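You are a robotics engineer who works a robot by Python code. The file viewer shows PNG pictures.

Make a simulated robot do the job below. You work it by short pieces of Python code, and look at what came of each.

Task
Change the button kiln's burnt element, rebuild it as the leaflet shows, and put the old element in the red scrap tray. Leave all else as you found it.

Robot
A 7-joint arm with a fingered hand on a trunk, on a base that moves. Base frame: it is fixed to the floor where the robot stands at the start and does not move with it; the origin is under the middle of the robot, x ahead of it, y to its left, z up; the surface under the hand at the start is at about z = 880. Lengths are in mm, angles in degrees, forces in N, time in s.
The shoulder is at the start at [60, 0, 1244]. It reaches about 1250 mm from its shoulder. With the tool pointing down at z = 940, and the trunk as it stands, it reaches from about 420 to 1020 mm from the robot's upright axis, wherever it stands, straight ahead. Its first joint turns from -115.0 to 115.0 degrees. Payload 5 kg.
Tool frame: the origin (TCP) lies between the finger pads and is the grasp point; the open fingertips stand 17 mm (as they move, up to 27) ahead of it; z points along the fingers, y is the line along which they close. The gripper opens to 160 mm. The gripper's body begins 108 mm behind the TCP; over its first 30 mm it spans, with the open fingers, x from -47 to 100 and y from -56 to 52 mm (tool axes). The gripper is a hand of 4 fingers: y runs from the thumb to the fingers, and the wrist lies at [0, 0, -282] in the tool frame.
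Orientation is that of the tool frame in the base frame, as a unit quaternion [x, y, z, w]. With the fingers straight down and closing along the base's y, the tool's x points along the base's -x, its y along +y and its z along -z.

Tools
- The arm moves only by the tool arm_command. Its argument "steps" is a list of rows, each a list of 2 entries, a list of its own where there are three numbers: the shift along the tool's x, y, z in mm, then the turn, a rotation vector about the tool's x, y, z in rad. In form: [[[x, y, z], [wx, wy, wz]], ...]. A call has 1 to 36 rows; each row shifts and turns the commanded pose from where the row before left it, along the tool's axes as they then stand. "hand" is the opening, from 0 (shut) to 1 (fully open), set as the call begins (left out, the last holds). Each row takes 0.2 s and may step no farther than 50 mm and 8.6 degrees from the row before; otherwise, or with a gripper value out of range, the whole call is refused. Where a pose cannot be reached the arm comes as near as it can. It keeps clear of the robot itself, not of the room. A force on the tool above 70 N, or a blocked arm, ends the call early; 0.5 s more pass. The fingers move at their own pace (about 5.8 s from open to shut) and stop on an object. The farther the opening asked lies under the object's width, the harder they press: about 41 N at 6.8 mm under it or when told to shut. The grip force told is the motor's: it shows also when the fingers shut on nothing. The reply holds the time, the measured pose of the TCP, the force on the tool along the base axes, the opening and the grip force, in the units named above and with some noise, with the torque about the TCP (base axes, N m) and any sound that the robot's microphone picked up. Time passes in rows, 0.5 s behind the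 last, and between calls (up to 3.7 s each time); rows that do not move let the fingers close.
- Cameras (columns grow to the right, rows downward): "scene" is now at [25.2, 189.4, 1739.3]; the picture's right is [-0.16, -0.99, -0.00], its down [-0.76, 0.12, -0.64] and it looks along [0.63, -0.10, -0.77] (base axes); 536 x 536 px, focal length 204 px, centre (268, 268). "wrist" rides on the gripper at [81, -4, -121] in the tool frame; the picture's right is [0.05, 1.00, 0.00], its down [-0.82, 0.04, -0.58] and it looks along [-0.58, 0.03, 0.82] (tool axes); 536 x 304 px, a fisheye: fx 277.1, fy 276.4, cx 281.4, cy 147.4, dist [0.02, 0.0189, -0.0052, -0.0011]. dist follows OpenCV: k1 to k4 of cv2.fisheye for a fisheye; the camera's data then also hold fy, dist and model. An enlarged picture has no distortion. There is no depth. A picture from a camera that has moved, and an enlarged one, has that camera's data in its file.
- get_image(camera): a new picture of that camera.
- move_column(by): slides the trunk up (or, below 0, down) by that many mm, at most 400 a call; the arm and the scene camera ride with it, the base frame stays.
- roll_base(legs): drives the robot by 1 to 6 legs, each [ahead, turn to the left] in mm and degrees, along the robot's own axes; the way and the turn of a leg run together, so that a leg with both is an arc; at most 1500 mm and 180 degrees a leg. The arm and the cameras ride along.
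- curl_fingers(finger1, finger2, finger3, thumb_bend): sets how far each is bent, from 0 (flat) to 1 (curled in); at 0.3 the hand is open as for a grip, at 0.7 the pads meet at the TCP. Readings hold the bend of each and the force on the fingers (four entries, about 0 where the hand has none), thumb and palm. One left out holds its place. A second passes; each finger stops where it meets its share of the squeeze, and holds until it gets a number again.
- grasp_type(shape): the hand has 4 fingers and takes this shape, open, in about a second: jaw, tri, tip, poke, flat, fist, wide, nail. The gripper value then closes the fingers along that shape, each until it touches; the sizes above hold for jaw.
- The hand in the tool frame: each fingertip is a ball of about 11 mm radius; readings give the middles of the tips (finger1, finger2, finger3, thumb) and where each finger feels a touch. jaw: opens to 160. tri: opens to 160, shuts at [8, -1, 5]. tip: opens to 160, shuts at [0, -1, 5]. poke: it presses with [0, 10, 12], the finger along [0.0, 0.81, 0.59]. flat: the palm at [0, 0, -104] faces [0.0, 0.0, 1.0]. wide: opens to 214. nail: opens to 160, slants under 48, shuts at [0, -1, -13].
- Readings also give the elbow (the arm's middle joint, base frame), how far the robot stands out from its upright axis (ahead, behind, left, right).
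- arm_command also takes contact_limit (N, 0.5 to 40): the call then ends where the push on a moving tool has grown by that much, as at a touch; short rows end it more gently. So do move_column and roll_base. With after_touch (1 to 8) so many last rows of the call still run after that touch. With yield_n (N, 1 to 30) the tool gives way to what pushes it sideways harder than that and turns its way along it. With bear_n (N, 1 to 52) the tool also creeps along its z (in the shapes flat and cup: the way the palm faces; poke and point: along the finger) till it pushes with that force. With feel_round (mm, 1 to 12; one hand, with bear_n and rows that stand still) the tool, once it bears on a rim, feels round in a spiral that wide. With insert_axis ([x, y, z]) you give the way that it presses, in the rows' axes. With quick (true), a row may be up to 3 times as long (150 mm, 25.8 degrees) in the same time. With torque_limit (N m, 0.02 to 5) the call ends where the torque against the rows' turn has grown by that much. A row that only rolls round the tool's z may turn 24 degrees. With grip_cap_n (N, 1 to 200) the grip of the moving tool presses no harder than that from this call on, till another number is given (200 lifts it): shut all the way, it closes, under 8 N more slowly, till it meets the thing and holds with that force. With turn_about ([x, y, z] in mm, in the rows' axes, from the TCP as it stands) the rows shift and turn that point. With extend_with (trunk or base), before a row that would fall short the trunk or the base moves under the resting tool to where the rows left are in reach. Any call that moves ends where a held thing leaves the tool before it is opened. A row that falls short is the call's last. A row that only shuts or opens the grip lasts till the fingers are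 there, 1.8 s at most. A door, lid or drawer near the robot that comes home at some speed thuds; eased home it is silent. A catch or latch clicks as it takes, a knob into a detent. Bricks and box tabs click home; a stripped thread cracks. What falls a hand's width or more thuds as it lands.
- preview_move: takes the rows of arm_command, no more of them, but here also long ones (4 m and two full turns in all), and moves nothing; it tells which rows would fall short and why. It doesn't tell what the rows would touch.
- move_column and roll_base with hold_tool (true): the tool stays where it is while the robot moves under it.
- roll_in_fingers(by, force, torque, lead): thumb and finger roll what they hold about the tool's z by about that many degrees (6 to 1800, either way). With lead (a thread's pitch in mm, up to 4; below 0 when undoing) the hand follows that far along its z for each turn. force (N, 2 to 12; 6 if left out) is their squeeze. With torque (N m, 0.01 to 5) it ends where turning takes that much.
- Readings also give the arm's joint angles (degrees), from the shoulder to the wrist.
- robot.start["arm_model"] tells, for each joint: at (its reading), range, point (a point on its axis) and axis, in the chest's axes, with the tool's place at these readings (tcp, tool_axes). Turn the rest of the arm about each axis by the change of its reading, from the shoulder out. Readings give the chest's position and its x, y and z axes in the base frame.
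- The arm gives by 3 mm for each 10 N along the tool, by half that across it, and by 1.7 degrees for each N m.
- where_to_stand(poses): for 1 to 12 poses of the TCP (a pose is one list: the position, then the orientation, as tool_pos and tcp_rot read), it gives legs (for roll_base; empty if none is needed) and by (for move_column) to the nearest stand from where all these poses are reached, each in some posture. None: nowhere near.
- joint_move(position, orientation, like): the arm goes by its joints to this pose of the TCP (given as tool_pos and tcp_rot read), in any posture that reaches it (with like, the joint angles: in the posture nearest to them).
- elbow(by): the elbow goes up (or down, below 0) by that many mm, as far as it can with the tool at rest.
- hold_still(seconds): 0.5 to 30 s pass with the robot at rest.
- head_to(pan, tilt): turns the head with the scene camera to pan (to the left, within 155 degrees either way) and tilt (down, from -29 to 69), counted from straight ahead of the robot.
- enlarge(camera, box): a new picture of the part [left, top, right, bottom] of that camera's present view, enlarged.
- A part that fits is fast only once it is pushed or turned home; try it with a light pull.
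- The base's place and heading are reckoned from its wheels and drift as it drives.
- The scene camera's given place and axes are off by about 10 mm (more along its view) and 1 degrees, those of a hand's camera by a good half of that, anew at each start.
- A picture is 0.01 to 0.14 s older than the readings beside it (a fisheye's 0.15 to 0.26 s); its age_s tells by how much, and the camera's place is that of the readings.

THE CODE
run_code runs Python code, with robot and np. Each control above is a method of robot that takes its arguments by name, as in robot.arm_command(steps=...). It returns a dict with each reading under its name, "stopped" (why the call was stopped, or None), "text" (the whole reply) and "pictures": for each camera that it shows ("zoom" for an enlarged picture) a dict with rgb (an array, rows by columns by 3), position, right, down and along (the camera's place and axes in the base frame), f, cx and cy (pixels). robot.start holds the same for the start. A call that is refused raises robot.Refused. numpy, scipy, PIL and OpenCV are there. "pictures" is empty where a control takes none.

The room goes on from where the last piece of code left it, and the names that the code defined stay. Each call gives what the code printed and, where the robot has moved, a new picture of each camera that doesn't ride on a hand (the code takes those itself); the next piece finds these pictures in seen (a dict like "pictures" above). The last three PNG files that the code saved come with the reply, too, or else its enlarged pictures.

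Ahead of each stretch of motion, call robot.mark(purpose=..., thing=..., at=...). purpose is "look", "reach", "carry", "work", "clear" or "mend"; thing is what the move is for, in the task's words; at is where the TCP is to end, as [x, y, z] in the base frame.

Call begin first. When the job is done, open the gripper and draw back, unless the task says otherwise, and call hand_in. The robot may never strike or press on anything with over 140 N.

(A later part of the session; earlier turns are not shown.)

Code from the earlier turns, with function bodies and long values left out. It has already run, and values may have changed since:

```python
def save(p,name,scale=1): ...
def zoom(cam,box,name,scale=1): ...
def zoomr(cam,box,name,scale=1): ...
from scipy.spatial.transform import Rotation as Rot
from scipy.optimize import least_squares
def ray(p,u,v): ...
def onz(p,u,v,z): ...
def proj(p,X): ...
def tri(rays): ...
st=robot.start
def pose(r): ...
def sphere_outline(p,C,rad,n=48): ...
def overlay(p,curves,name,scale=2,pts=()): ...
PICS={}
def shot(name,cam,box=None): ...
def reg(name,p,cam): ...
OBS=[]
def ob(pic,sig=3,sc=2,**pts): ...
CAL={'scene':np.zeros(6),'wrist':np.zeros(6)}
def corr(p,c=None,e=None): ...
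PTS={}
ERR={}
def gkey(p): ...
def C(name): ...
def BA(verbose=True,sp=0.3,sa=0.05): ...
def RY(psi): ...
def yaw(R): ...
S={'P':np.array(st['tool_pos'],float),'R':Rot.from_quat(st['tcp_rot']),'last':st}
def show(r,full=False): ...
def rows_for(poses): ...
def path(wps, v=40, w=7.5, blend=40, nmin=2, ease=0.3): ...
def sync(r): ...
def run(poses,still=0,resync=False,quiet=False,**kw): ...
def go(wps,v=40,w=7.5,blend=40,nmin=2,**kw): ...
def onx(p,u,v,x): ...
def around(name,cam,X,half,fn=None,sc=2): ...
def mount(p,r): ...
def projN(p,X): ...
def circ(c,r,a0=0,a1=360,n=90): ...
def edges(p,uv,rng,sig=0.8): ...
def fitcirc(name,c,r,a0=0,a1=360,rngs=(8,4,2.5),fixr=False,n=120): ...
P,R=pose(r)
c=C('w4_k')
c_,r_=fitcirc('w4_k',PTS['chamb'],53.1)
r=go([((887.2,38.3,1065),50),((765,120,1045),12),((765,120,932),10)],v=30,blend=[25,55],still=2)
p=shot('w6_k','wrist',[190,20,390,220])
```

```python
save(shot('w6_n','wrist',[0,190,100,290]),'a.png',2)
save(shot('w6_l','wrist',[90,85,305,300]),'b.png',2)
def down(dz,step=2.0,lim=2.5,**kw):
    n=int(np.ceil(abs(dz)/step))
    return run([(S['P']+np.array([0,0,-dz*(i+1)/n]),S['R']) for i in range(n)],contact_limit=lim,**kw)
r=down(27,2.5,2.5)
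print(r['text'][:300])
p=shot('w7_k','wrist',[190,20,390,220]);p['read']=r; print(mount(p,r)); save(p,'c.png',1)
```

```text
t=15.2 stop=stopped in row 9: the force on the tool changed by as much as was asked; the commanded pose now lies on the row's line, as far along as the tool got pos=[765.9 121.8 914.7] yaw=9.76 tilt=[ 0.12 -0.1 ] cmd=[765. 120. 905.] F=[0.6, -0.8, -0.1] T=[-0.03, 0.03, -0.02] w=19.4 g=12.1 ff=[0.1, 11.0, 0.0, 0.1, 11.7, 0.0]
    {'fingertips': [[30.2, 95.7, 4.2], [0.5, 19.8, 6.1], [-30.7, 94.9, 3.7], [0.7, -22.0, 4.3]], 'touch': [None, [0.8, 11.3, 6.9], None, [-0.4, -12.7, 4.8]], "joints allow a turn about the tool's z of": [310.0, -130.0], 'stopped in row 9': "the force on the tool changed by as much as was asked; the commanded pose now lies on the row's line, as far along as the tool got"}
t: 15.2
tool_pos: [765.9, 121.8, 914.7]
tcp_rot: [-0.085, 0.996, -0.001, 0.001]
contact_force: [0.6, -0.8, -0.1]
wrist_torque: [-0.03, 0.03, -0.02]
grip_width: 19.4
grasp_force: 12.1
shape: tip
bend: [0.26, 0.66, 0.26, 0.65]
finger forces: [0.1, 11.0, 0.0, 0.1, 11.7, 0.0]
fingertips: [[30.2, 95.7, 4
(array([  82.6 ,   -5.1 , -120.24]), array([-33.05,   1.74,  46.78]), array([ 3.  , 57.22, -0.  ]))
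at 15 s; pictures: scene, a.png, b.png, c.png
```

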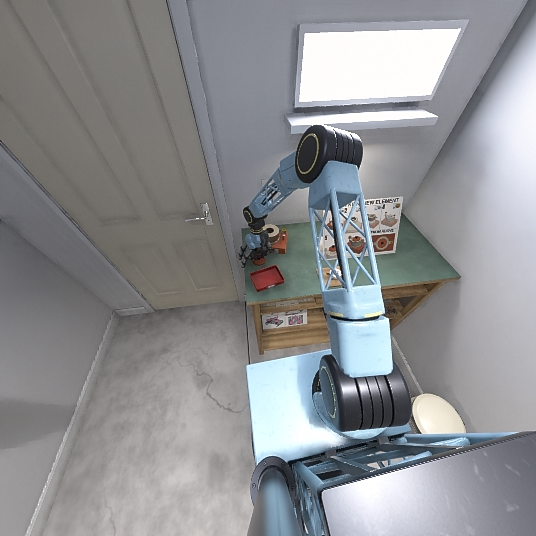

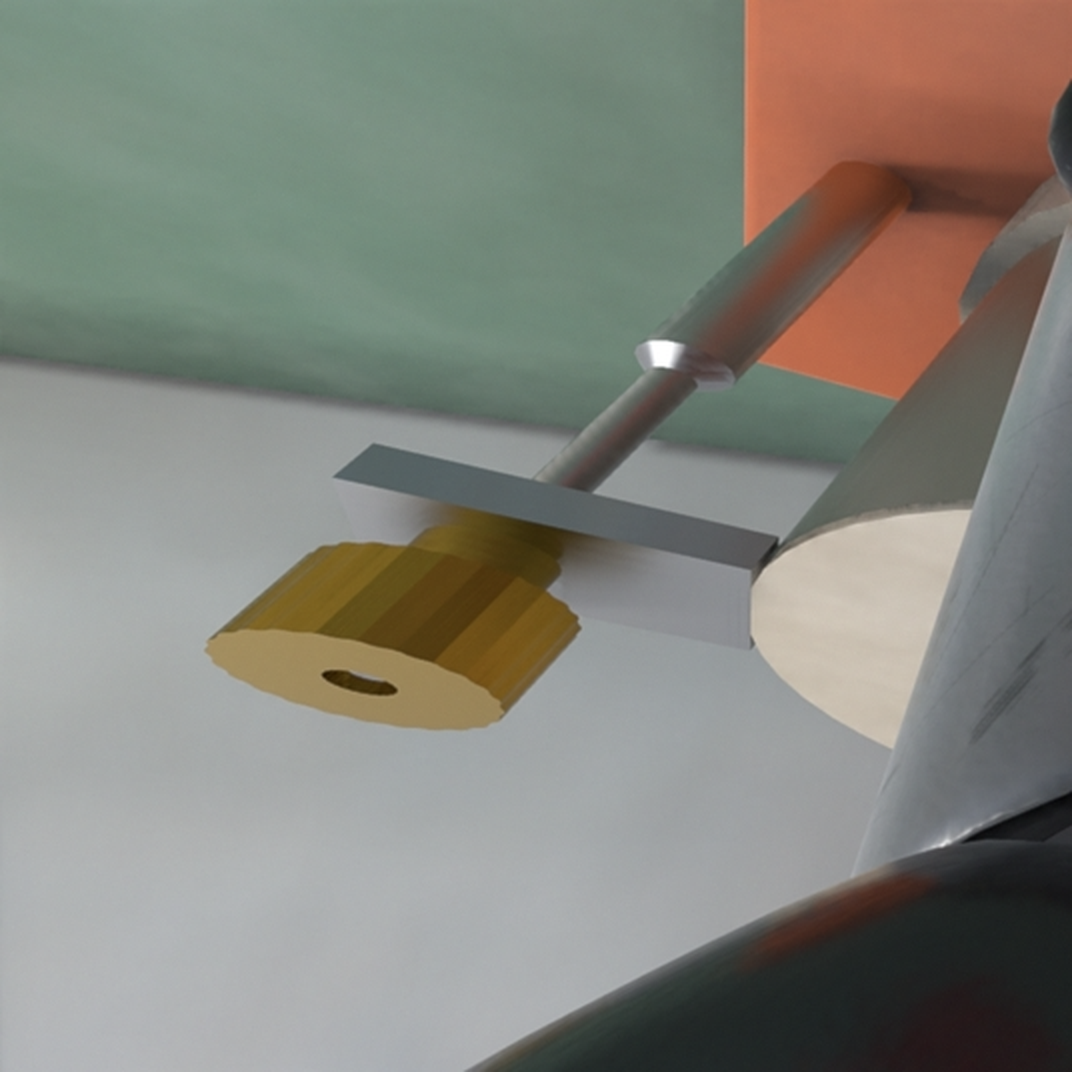

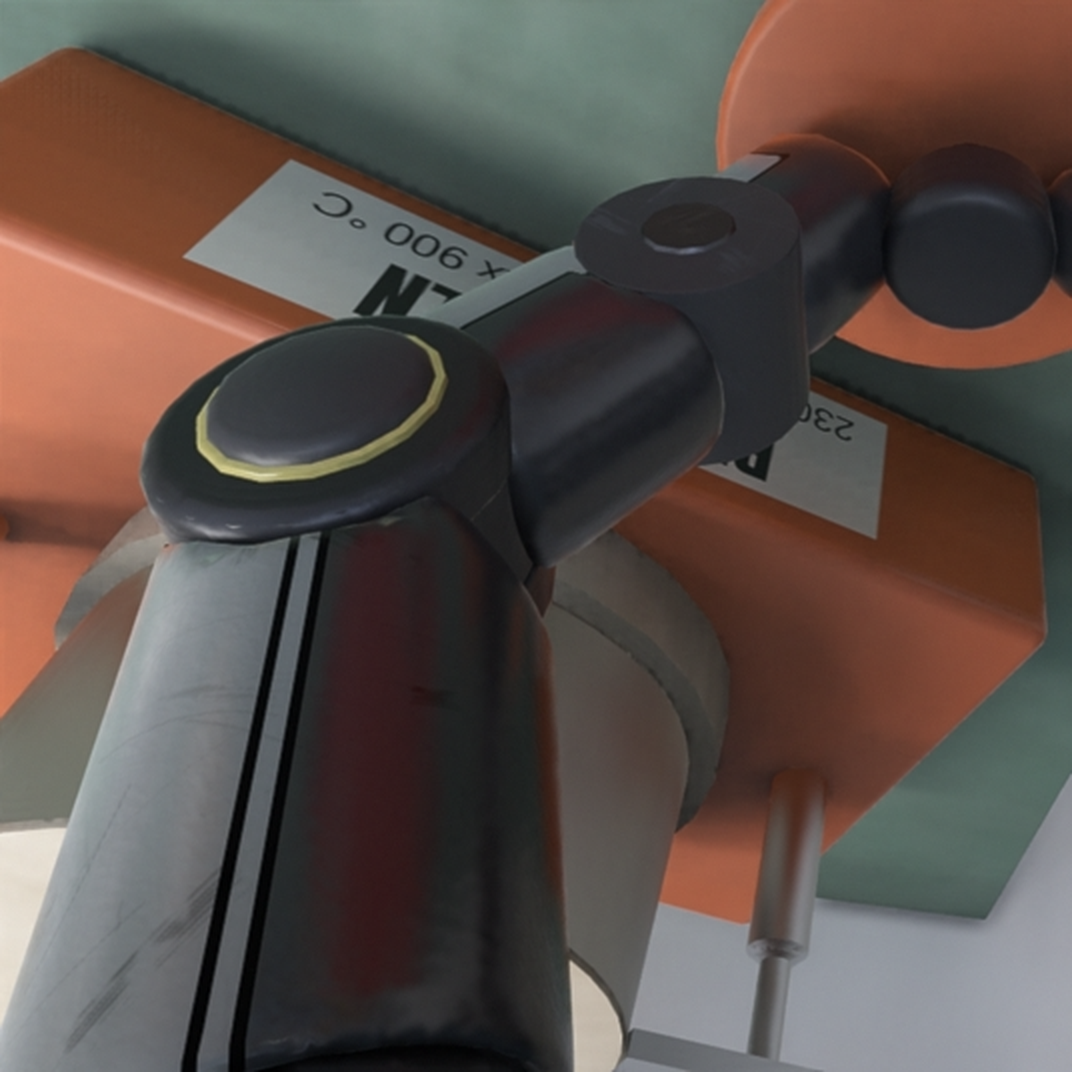

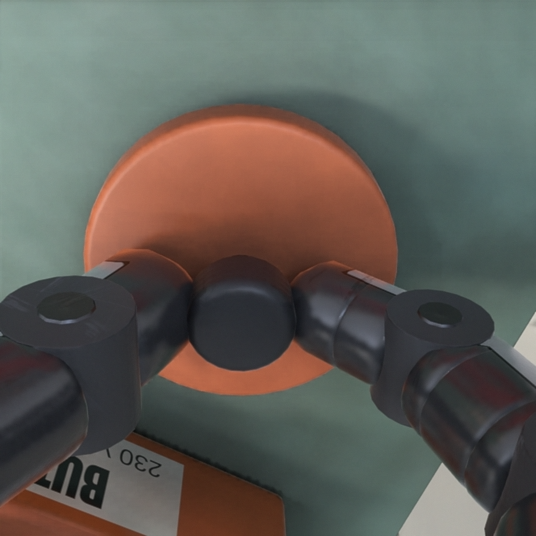

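```python
S['P']=np.array([765,120,914.4]); S['R']=RY(10)
LID_PARK=S['P'].copy()
CMD={'w0':(np.array(st['tool_pos']),Rot.from_quat(st['tcp_rot'])),'w2':(np.array([720,-70,1140.]),RY(20)),'w3':(np.array([888,37,1062.]),RY(50)),'w4':(np.array([887.2,38.3,1015.5]),RY(50)),'w5':(np.array([887.2,38.3,1015.5]),RY(50)),'w6':(np.array([765,120,932.]),RY(10)),'w7':(LID_PARK,RY(10))}
CMD['w1']=CMD['w0']
for n,p in PICS.items():
    if p['cam']=='wrist': p['cmd']=CMD[n[:2]]
_shot=shot
def shot(name,cam,box=None):
    p=_shot(name,cam,box); p['cmd']=(S['P'].copy(),S['R']); p['read']=S['last']; return p
def sync(r):
    # after a stop on a vertical line only the height is unknown
    S['P']=np.array([S['P'][0],S['P'][1],r['tool_pos'][2]])
ob('w6_l',2,labBR=(291,159),labTR=(183,257),labBL=(888,425),labTL=(877,540),tabBL=(986,919))
ob('w6_n',3,nutR=(360,682))
OBS[:]=[o for o in OBS if o[1] not in('earRB','earRF','earLF')]
BA(sp=0.6,sa=0.15)
robot.mark(purpose='clear',thing="kiln's lid",at=[765,120,960])
r=run([],still=3,hand=0.27)
robot.mark(purpose='reach',thing="left thumb nut",at=[912,114,1001])
nl=PTS['nutL']
r=go([((765,120,1050),12),((nl[0],nl[1],1055),48),((nl[0],nl[1],1030),50)],v=35,blend=[70,15],still=1)
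shot('w8','wrist')
save(shot('w8_k','wrist',[170,0,390,220]),'a.png',2)
around('s8','scene',[850,100,960],32,'b.png')
```

```text
scene [ 4.25 16.29  0.55 -0.01 -0.26  1.22] +- [4.21 4.6  2.17 0.27 0.24 0.2 ]
wrist [ 0.33  1.81  0.61 -0.19 -0.1  -0.05] +- [0.98 0.89 1.13 0.21 0.18 0.19]
bBL [ 647.52 -167.06  887.26] [1.5  1.   1.71]
bBR [ 641.01 -325.55  887.21] [1.75 1.2  1.72]
bFL [ 528.63 -161.99  887.21] [1.23 1.04 1.7 ]
bFR [ 521.51 -321.05  887.2 ] [1.47 1.14 1.71]
chamb [885.93  39.19 986.48] [1.03 0.87 1.41]
f1_0 [ 517.74 -238.24 1151.56] [0.63 0.63 0.66]
f2_0 [ 547.99 -237.93 1151.8 ] [0.64 0.63 0.66]
f3_0 [ 578.33 -237.83 1151.95] [0.66 0.63 0.66]
labBL [840.03 119.02 887.38] [1.26 1.01 1.54]
labBR [800.67   4.86 887.36] [1.22 0.91 1.53]
labTL [839.68 118.67 918.64] [1.17 0.98 1.42]
labTR [800.54   4.79 918.65] [1.13 0.88 1.41]
leafL [ 700.43 -222.67  883.42] [1.49 1.03 1.78]
lf1 [ 837.81 -240.3  1115.22] [5.36 3.26 4.04]
lf15 [ 767.14 -233.75 1007.13] [2.58 1.75 2.9 ]
lf5 [ 703.87 -233.21  888.12] [2.14 1.52 2.74]
lftop [ 862.79 -237.24 1136.82] [5.03 2.87 3.32]
lfx [ 765.69 -336.26 1002.38] [2.3  2.01 2.43]
nutL [ 911.29  114.72 1000.51] [1.05 1.09 1.34]
nutR [ 859.38  -36.63 1000.51] [1.1  0.89 1.34]
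rFL [ 564.2  -208.3   901.88] [1.32 0.97 1.82]
rFR [ 560.27 -277.9   901.55] [1.49 1.04 2.06]
spO [ 573.88 -225.92  916.03] [1.31 0.95 1.78]
tabBL [1063.4   192.01  882.07] [1.87 1.6  1.99]
th_0 [ 548.01 -420.62 1154.62] [0.66 0.66 0.69]
rms 0.4076120048780728
pose errs [[ 0.02  0.07 -0.01  0.   -0.01  0.02]
 [-0.   -0.    0.01 -0.01  0.    0.  ]
 [-0.34  0.24  0.3  -0.   -0.23  0.01]
 [ 0.24 -0.01 -0.55  0.02  0.08 -0.03]
 [ 0.15  0.06  0.4  -0.01  0.05  0.05]
 [-0.13  0.03 -0.02 -0.02  0.02 -0.04]
 [ 0.07 -0.29 -0.13 -0.    0.04  0.  ]]
t=17.1 stop=None pos=[765.9 121.8 914.7] yaw=9.76 tilt=[ 0.12 -0.1 ] cmd=[765.  120.  914.4] F=[-0.3, -0.1, 1.7] T=[0.04, -0.02, 0.0] w=44.3 g=0.2 ff=[0.1, 0.4, 0.0, 0.0, 0.0, 0.0]
    {'mean force': [0.13, -0.08, 0.5], 'fingertips': [[29.9, 124.9, -15.4], [0.1, 32.6, 6.3], [-29.1, 124.9, -14.5], [-0.5, -34.6, 3.6]], 'touch': [None, [1.3, 31.1, 19.2], None, None], "joints allow a turn about the tool's z of": [310.0, -130.0]}
t=19.8 stop=None pos=[ 913.3  114.5 1031.8] yaw=49.65 tilt=[-0.05  0.1 ] cmd=[ 911.29  114.72 1030.  ] F=[-0.2, 0.3, 0.2] T=[-0.01, -0.03, -0.01] w=44.2 g=0.1 ff=[0.0, 0.1, 0.1, 0.0, 0.1, 0.0]
    {'fingertips': [[29.9, 124.9, -15.4], [0.1, 32.6, 6.3], [-29.1, 124.9, -14.5], [-0.5, -34.6, 3.6]], "joints allow a turn about the tool's z of": [320.0, -60.0]}
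at 20 s; pictures: scene, a.png, b.png
```

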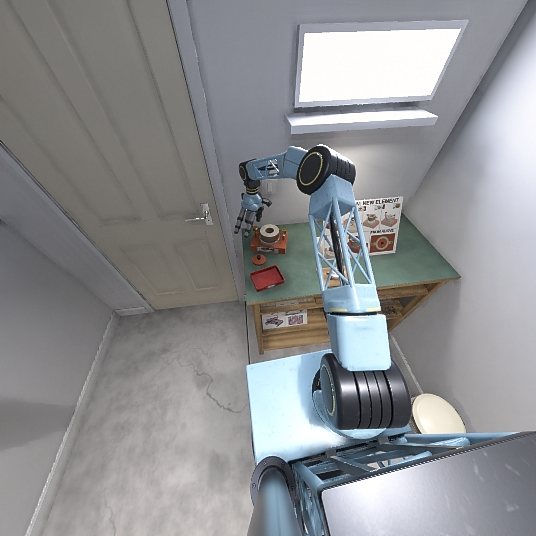

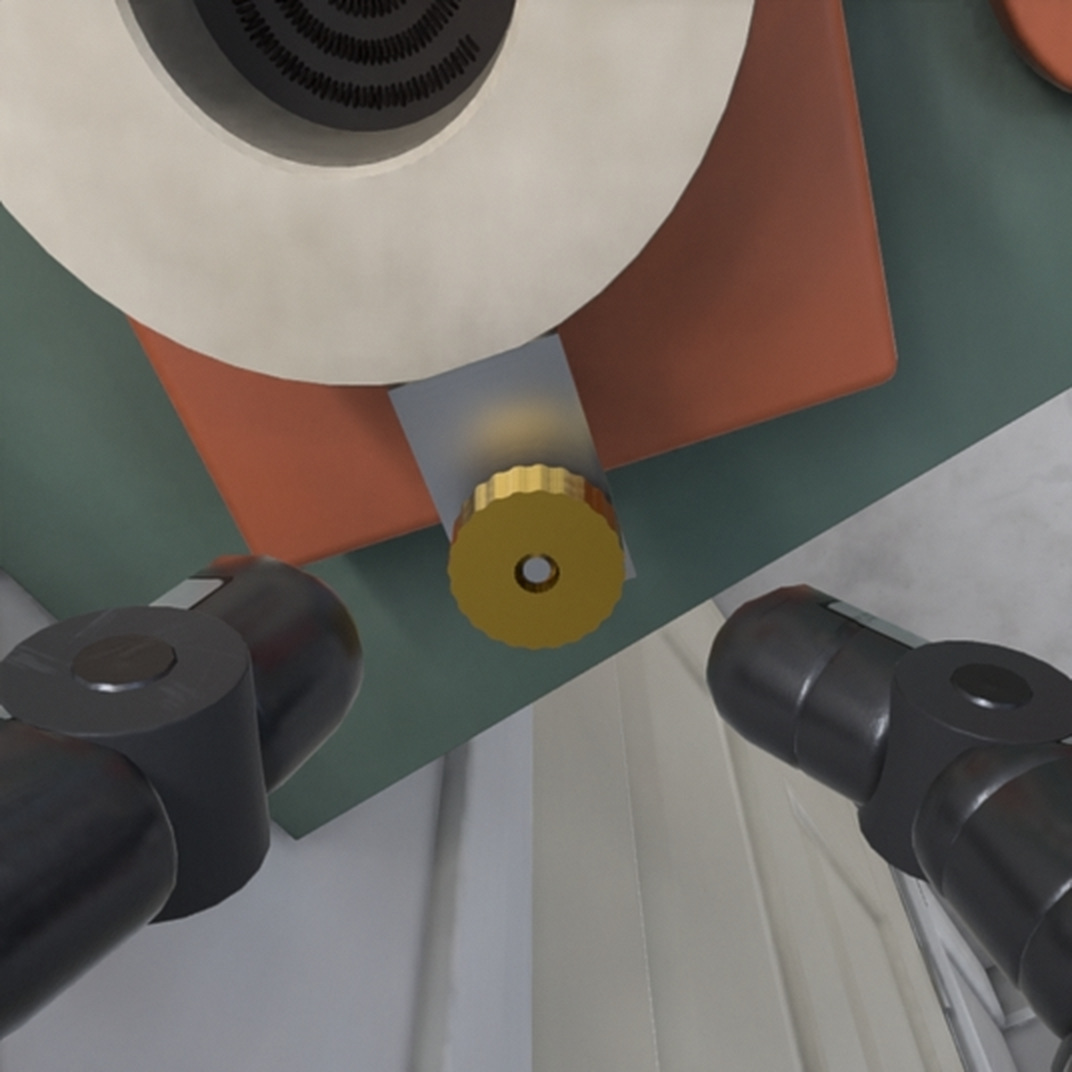

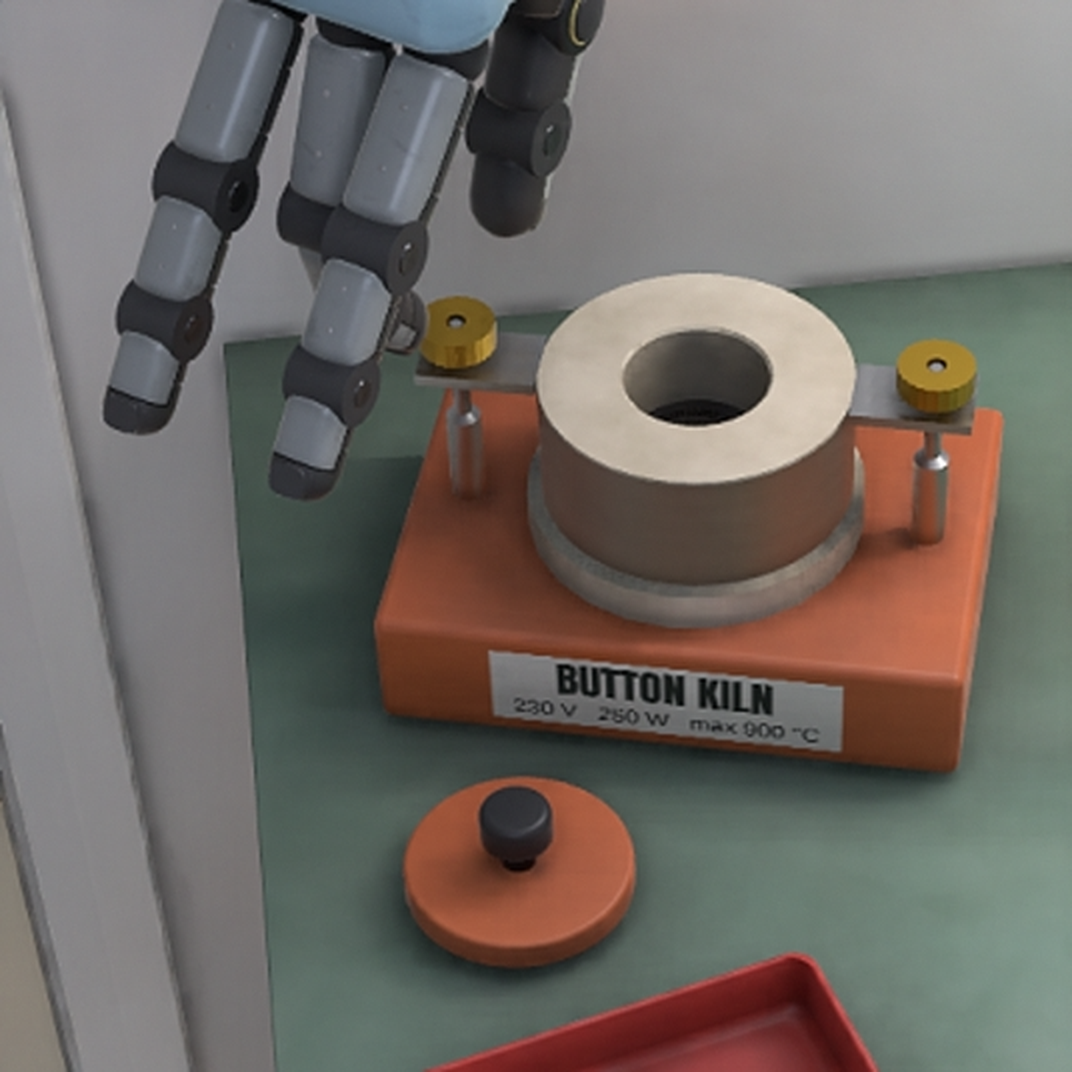

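```python
def mean_mount():
    seen_={}
    for n,p in PICS.items():
        if p['cam']=='wrist' and 'read' in p: seen_[gkey(p)]=p
    ps=[];Ms=[]
    for p in seen_.values():
        P,R=pose(p['read']); ps.append(R.inv().apply(p['position']-P)); Ms.append(R.inv()*Rot.from_matrix(np.array([p['right'],p['down'],p['along']]).T))
    return np.mean(ps,0),Rot.concatenate(Ms).mean(),np.std(ps,0),len(ps)
mp,mR,sd_,n_=mean_mount(); print(mp,sd_,n_)
MP=np.array([81.4,-3.8,-120.9]); MR=mR
def tcp_from_cam(name):
    # tool pose as the bundle fit sees it
    p=PICS[name]; q=corr(p,np.zeros(6),ERR.get(gkey(p)))
    R=Rot.from_matrix(np.array([q['right'],q['down'],q['along']]).T)*MR.inv()
    return q['position']-R.apply(MP),R
c_,r_=fitcirc('w8_k',PTS['nutL'],12.8,rngs=(5,3,2))
ob('w8_k',1.5,nutL=proj(C('w8_k'),c_)*2,tabBL=(298,839))
print(proj(C('w8_k'),c_)*2)
BA(False,sp=0.6,sa=0.15)
print(PTS['nutL'],PTS['nutR'],CAL)
for n in ('w0','w2','w3','w4','w6','w8'):
    P,R=tcp_from_cam(n); Pc,Rc=PICS[n]['cmd']; Pm,Rm=pose(PICS[n]['read'])
    print(n,'fit-cmd',P-Pc,np.degrees((R*Rc.inv()).as_rotvec()),'read-cmd',Pm-Pc,np.degrees((Rm*Rc.inv()).as_rotvec()))
P,R=tcp_from_cam('w8_k'); c_,r_=fitcirc('w8_k',PTS['nutL'],12.8,rngs=(4,2)); print('nut in tool',R.inv().apply(c_-P))
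for n in ('w5_k','w6_k','w7_k'):
    P,R=tcp_from_cam(n); y=yaw(R); c_,r_=fitcirc(n,P+R.apply([0,-1,-2.5]),12,a0=y-70,a1=y+70,rngs=(5,3,2),fixr=True); print('knob in tool',R.inv().apply(c_-P))
p=C('w6_n'); nr=PTS['nutR']
overlay(p,[projN(p,circ(nr-[0,0,d],r)) for d,r in ((0,13),(9,13),(14,7),(0,3.2),(32,5),(18,2.8))],'a.png')
```

```text
[  81.9    -3.54 -120.79] [0.51 0.75 0.91] 8
w8_k c [ 913.09  114.78 1000.51] r 12.87 n 116 mad 0.09
[536.77 573.35]
[ 911.91  115.1  1000.44] [ 859.67  -36.46 1000.45] {'scene': array([ 3.73, 16.09, -0.22, -0.02, -0.25,  1.25]), 'wrist': array([ 0.64,  1.89,  0.6 , -0.2 , -0.12, -0.02])}
w0 fit-cmd [-0.99  0.14 -0.45] [-0.09  0.01 -0.24] read-cmd [0. 0. 0.] [0. 0. 0.]
w2 fit-cmd [ 0.62  1.02 -1.39] [-0.08 -0.19 -0.01] read-cmd [ 2.   0.6 -0.1] [-0.07 -0.25 -0.19]
w3 fit-cmd [-0.77  0.34  0.62] [-0.23  0.14  0.14] read-cmd [-1.3  0.6  0.1] [-0.2   0.16  0.05]
w4 fit-cmd [ 0.13  0.54 -0.18] [-0.19  0.08 -0.01] read-cmd [ 0.5  0.3 -1.3] [-0.2   0.16  0.05]
w6 fit-cmd [-0.51 -0.49 -0.37] [ 0.01 -0.13 -0.27] read-cmd [-0.4 -0.7 -0.3] [-0.1  -0.12 -0.24]
w8 fit-cmd [0.48 0.34 0.7 ] [ 0.11  0.11 -0.3 ] read-cmd [ 2.01 -0.22  1.8 ] [ 0.1   0.05 -0.35]
w8_k c [ 912.05  115.14 1000.44] r 12.87 n 116 mad 0.08
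nut in tool [-0.24 -0.25 30.26]
w5_k c [ 886.82   39.03 1017.51] r 12.00 n 111 mad 0.08
knob in tool [ 0.38  0.36 -2.5 ]
w6_k c [764.28 119.71 934.13] r 12.00 n 120 mad 0.08
knob in tool [ 0.17  0.23 -2.5 ]
w7_k c [764.71 120.66 916.54] r 12.00 n 120 mad 0.07
knob in tool [ 0.15  0.29 -2.5 ]
at 20 s; pictures: a.png
```

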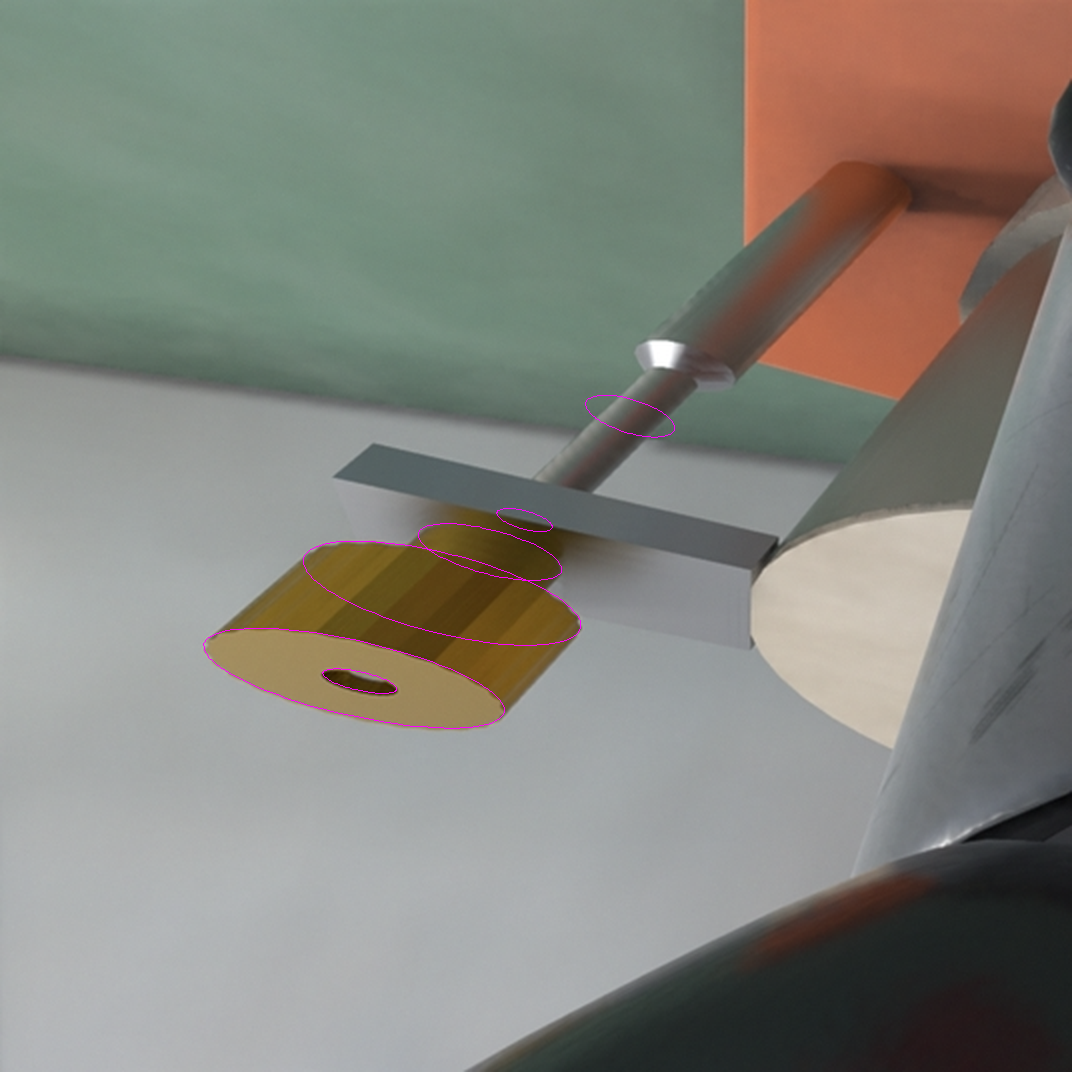

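```python
PN=65
NL=np.r_[(S['P']+S['R'].apply([-0.45,-0.55,0]))[:2],1002.3]
r=go([(NL,PN)],hand=0.24,v=15,still=1)
shot('w9_k','wrist',[215,75,345,205]); save(PICS['w9_k'],'a.png',2)
def nut_in_tool(name,z0=2.5,r=12.87,arc=((-60,60),(120,240)),rngs=(10,6,3,2),xy=(0.2,0.3),fn=None):
    # top rim of a disc of known radius, fitted in the tool frame
    P,R=tcp_from_cam(name); p=C(name); x=np.array([xy[0],xy[1],z0],float)
    for rng in rngs:
        E=np.vstack([e for e in [edges(p,projN(p,P+R.apply(circ(x,r,a,b,60))),rng) for a,b in arc] if len(e)])
        rs=[ray(p,u,v) for u,v in E]; o=R.inv().apply(rs[0][0]-P); D=R.inv().apply([d for _,d in rs])
        f=lambda x:np.linalg.norm((o+D*((x[2]-o[2])/D[:,2:]))[:,:2]-x[:2],axis=1)-r
        s=least_squares(f,x,loss='cauchy',f_scale=0.2); x=s.x
    print(name,'in tool',x,'world',P+R.apply(x),'mad %.2f'%np.median(abs(s.fun)),len(E))
    if fn: overlay(p,[projN(p,P+R.apply(circ(x,r))),projN(p,P+R.apply(circ(x,3.2))),projN(p,P+R.apply(circ(x+[0,0,9],r,-80,80)))],fn)
    return x,P+R.apply(x)
nut_in_tool('w9_k',fn='a.png')
```

```text
t=21.1 stop=None pos=[ 912.8  113.7 1003.5] yaw=64.93 tilt=[-0.16  0.04] cmd=[ 912.    114.72 1002.3 ] F=[-0.6, -0.3, 0.7] T=[0.01, 0.0, -0.02] w=38.3 g=0.0 ff=[0.0, 0.1, 0.0, 0.0, 0.0, 0.1]
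    {'fingertips': [[29.9, 122.9, -12.7], [-0.4, 29.9, 5.3], [-30.2, 122.8, -13.4], [0.0, -31.6, 4.0]], "joints allow a turn about the tool's z of": [340.0, -50.0]}
w9_k in tool [0.08 0.73 2.47] world [911.31 115.05 999.74] mad 0.12 111
at 21 s; pictures: scene, a.png
```

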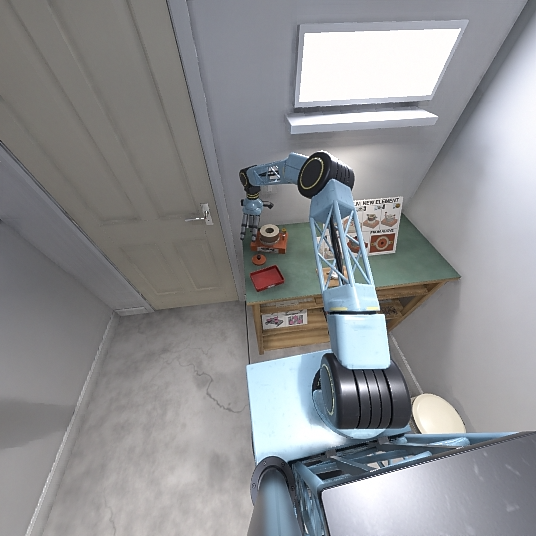

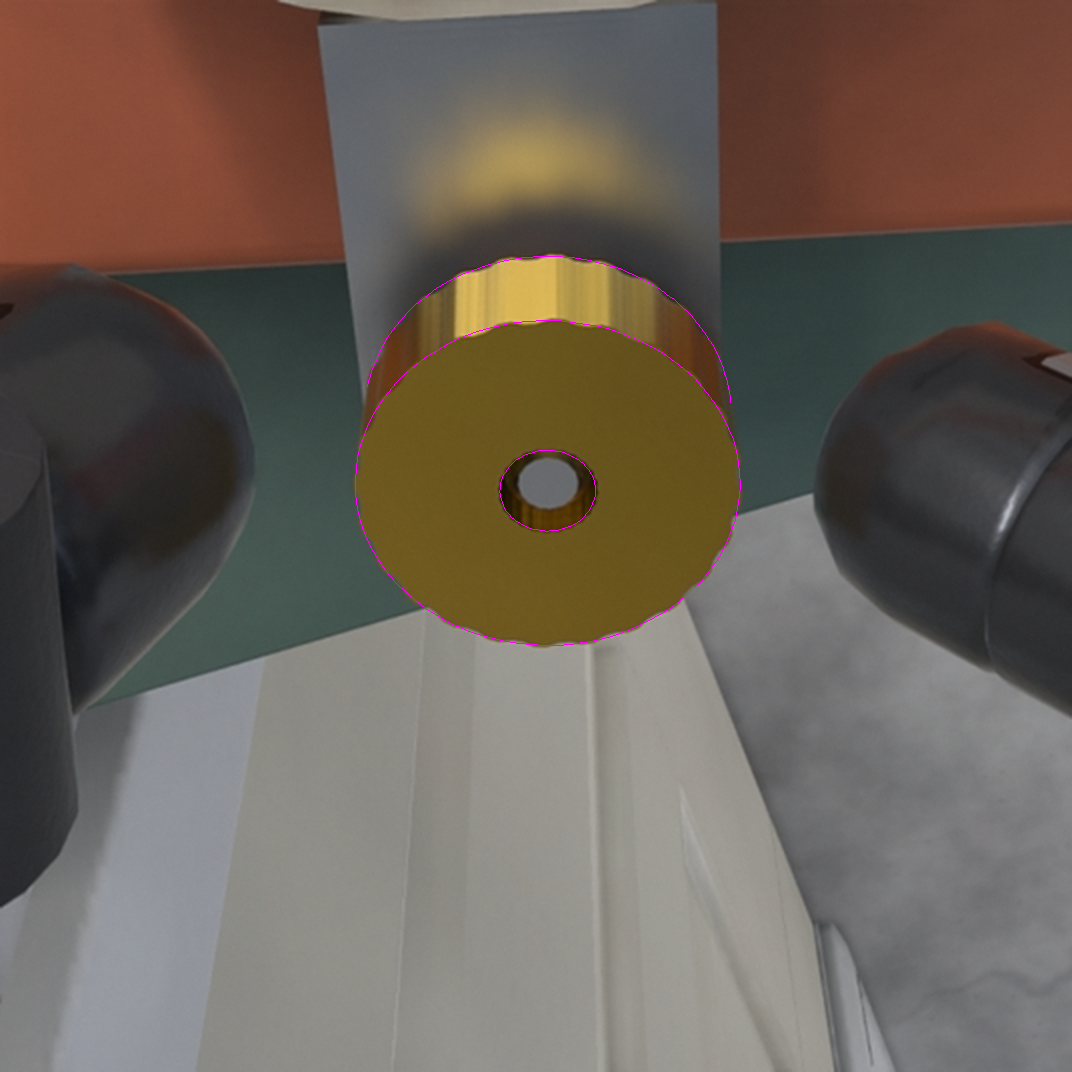

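```python
robot.mark(purpose='work',thing="left thumb nut",at=[912,115,1010])
r=robot.roll_in_fingers(by=-360,force=8,lead=-1.0); S['last']=r; print(r['text'])
shot('w10_k','wrist',[215,75,345,205]); nut_in_tool('w10_k',fn='a.png')
around('s10','scene',[900,100,990],16,'b.png')
```

```text
t: 102.2
tool_pos: [923.4, 100.2, 1013.5]
tcp_rot: [0.116, 0.993, 0.006, -0.003]
contact_force: [0.2, -0.2, 0.2]
mean force: [0.33, 0.71, 0.46]
wrist_torque: [0.02, -0.01, 0.01]
grip_width: 75.9
grasp_force: 0.1
shape: tip
bend: [0.01, 0.51, 0.01, 0.51]
finger forces: [0.0, 0.0, 0.0, 0.0, 0.1, 0.1]
fingertips: [[29.8, 125.2, -15.0], [-0.4, 48.8, 6.4], [-30.2, 125.0, -14.3], [-0.3, -50.1, 4.2]]
joint angles: [1.9, 58.5, 17.1, 61.2, -15.6, 62.6, -62.1]
elbow: [506.1, -0.7, 1471.8]
trunk travel left (down, up): [-600.0, 390.0]
robot x, y, heading: [-0.9, 0.2, -0.0]
stands out: [994.0, 310.0, 350.0, 350.0]
chest position: [0.1, -0.1, 1245.2]
chest axes: [[1.0, -0.0001, -0.0002], [0.0001, 1.0, -0.0001], [0.0002, 0.0001, 1.0]]
head pan, tilt: [-9.2, 50.4]
fingers rolled: -303.0
strokes: 10
w10_k in tool [-0.49  0.88  2.61] world [ 922.05  100.11 1010.08] mad 0.07 10
at 102 s; pictures: scene, a.png, b.png
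```

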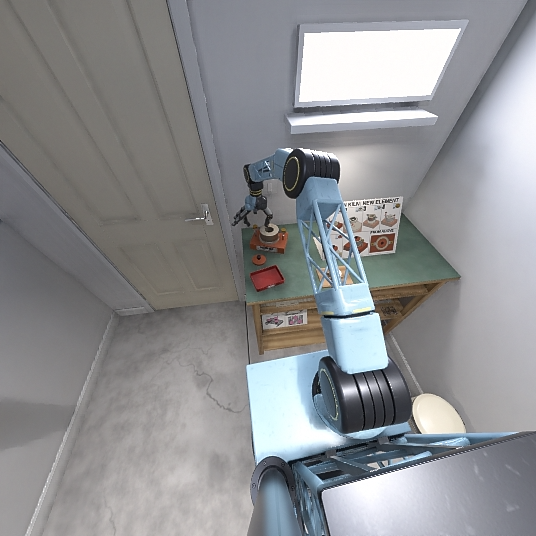

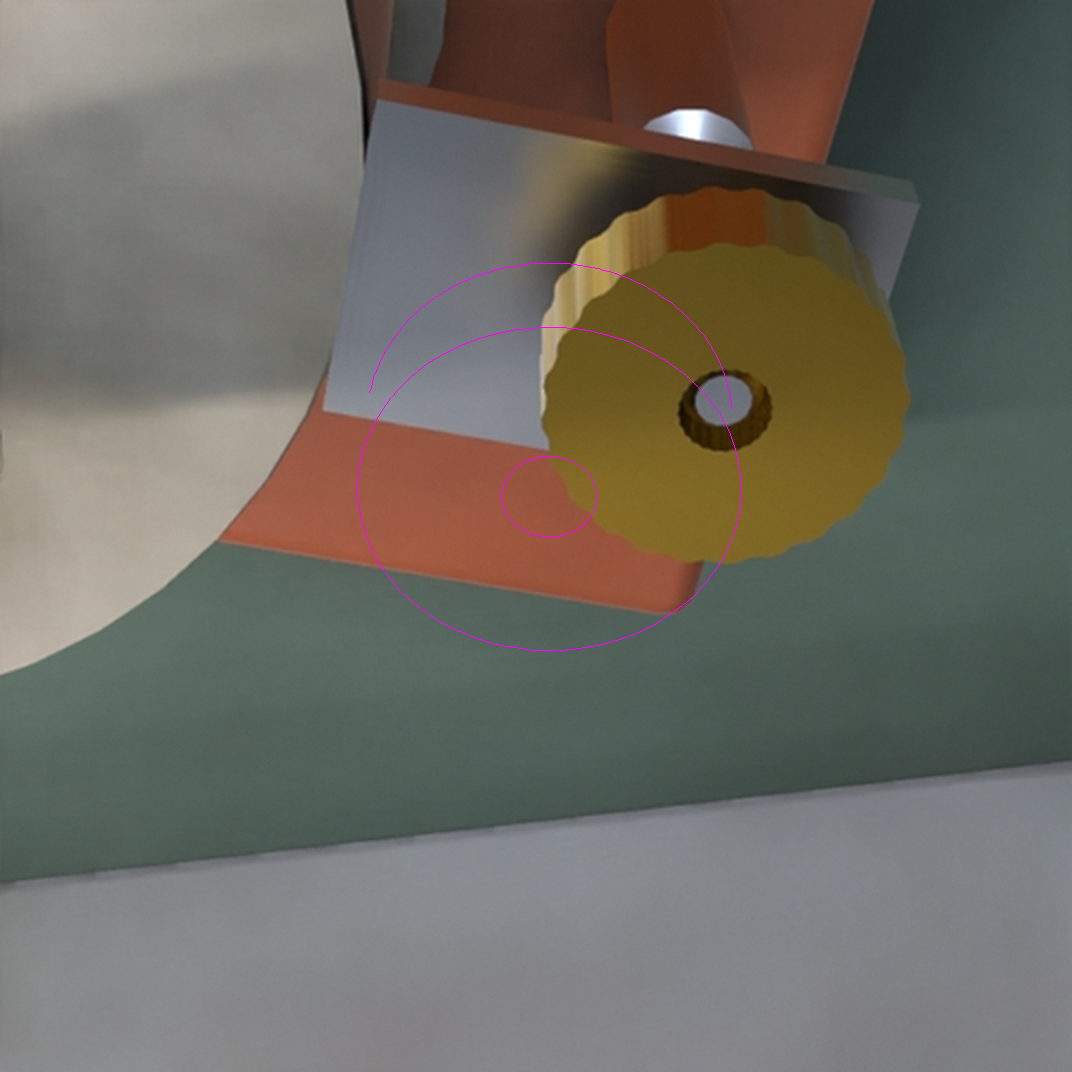

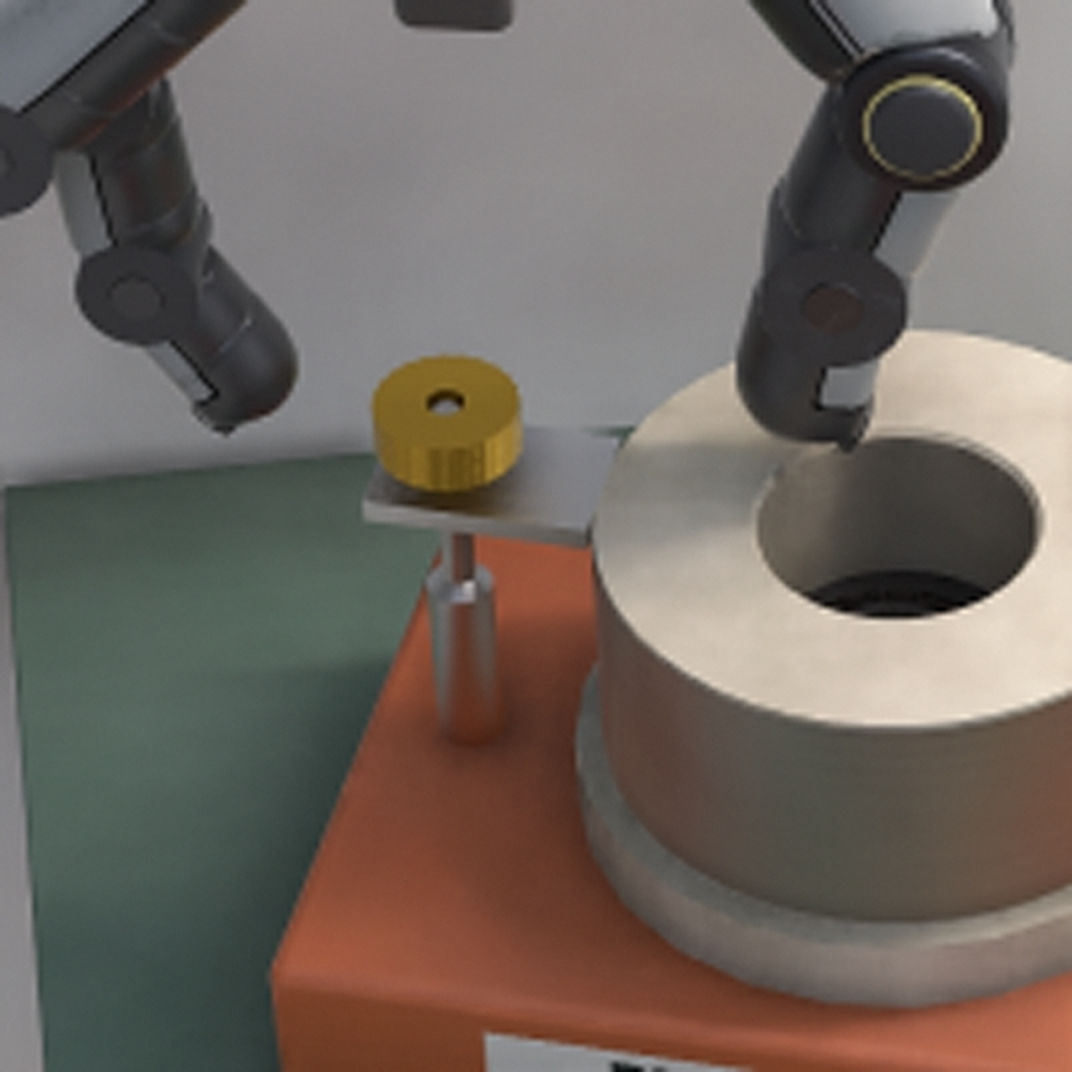

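```python
print(r['stopped'],[k for k in r.keys()])
S['P'],S['R']=pose(r)
p=shot('s10_kiln','scene',[238,210,298,270]); c=C('s10_kiln')
overlay(c,[projN(c,circ(PTS['chamb'],53.1)),projN(c,circ(PTS['nutL'],13)),projN(c,circ(PTS['nutR'],13))],'a.png',pts=[proj(c,PTS[k]) for k in ('labTL','labTR','labBL','labBR','tabBL')])
P,R=tcp_from_cam('w10_k'); print(P,yaw(R),np.degrees(R.apply([0,0,1])))
x=R.inv().apply(onz(C('w10_k'),725/2,410/2,1001.5)-P); print(x)
nut_in_tool('w10_k',z0=x[2],xy=x[:2],arc=((0,180),(180,360)),fn='b.png')
shot('w10_w','wrist',[130,0,400,270]); c=C('w10_w')
overlay(c,[projN(c,circ(PTS['chamb'],53.1)),projN(c,circ(PTS['nutL'],13))],'c.png',pts=[proj(c,PTS[k]) for k in ('labTL','labBL','tabBL')])
```

```text
None ['stopped', 'text', 't', 'tool_pos', 'tcp_rot', 'contact_force', 'mean force', 'wrist_torque', 'grip_width', 'grasp_force', 'shape', 'bend', 'finger forces', 'fingertips', 'joint angles', 'elbow', 'trunk travel left (down, up)', 'robot x, y, heading', 'stands out', 'chest position', 'chest axes', 'head pan, tilt', 'fingers rolled', 'strokes', 'pictures']
[ 921.39   99.34 1012.68] -13.27703540498481 [ -0.38   0.77 -57.29]
[ 1.78 13.05 11.35]
w10_k in tool [ 1.18 13.14 12.2 ] world [ 923.18  112.56 1000.64] mad 0.08 98
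at 102 s; pictures: a.png, b.png, c.png
```

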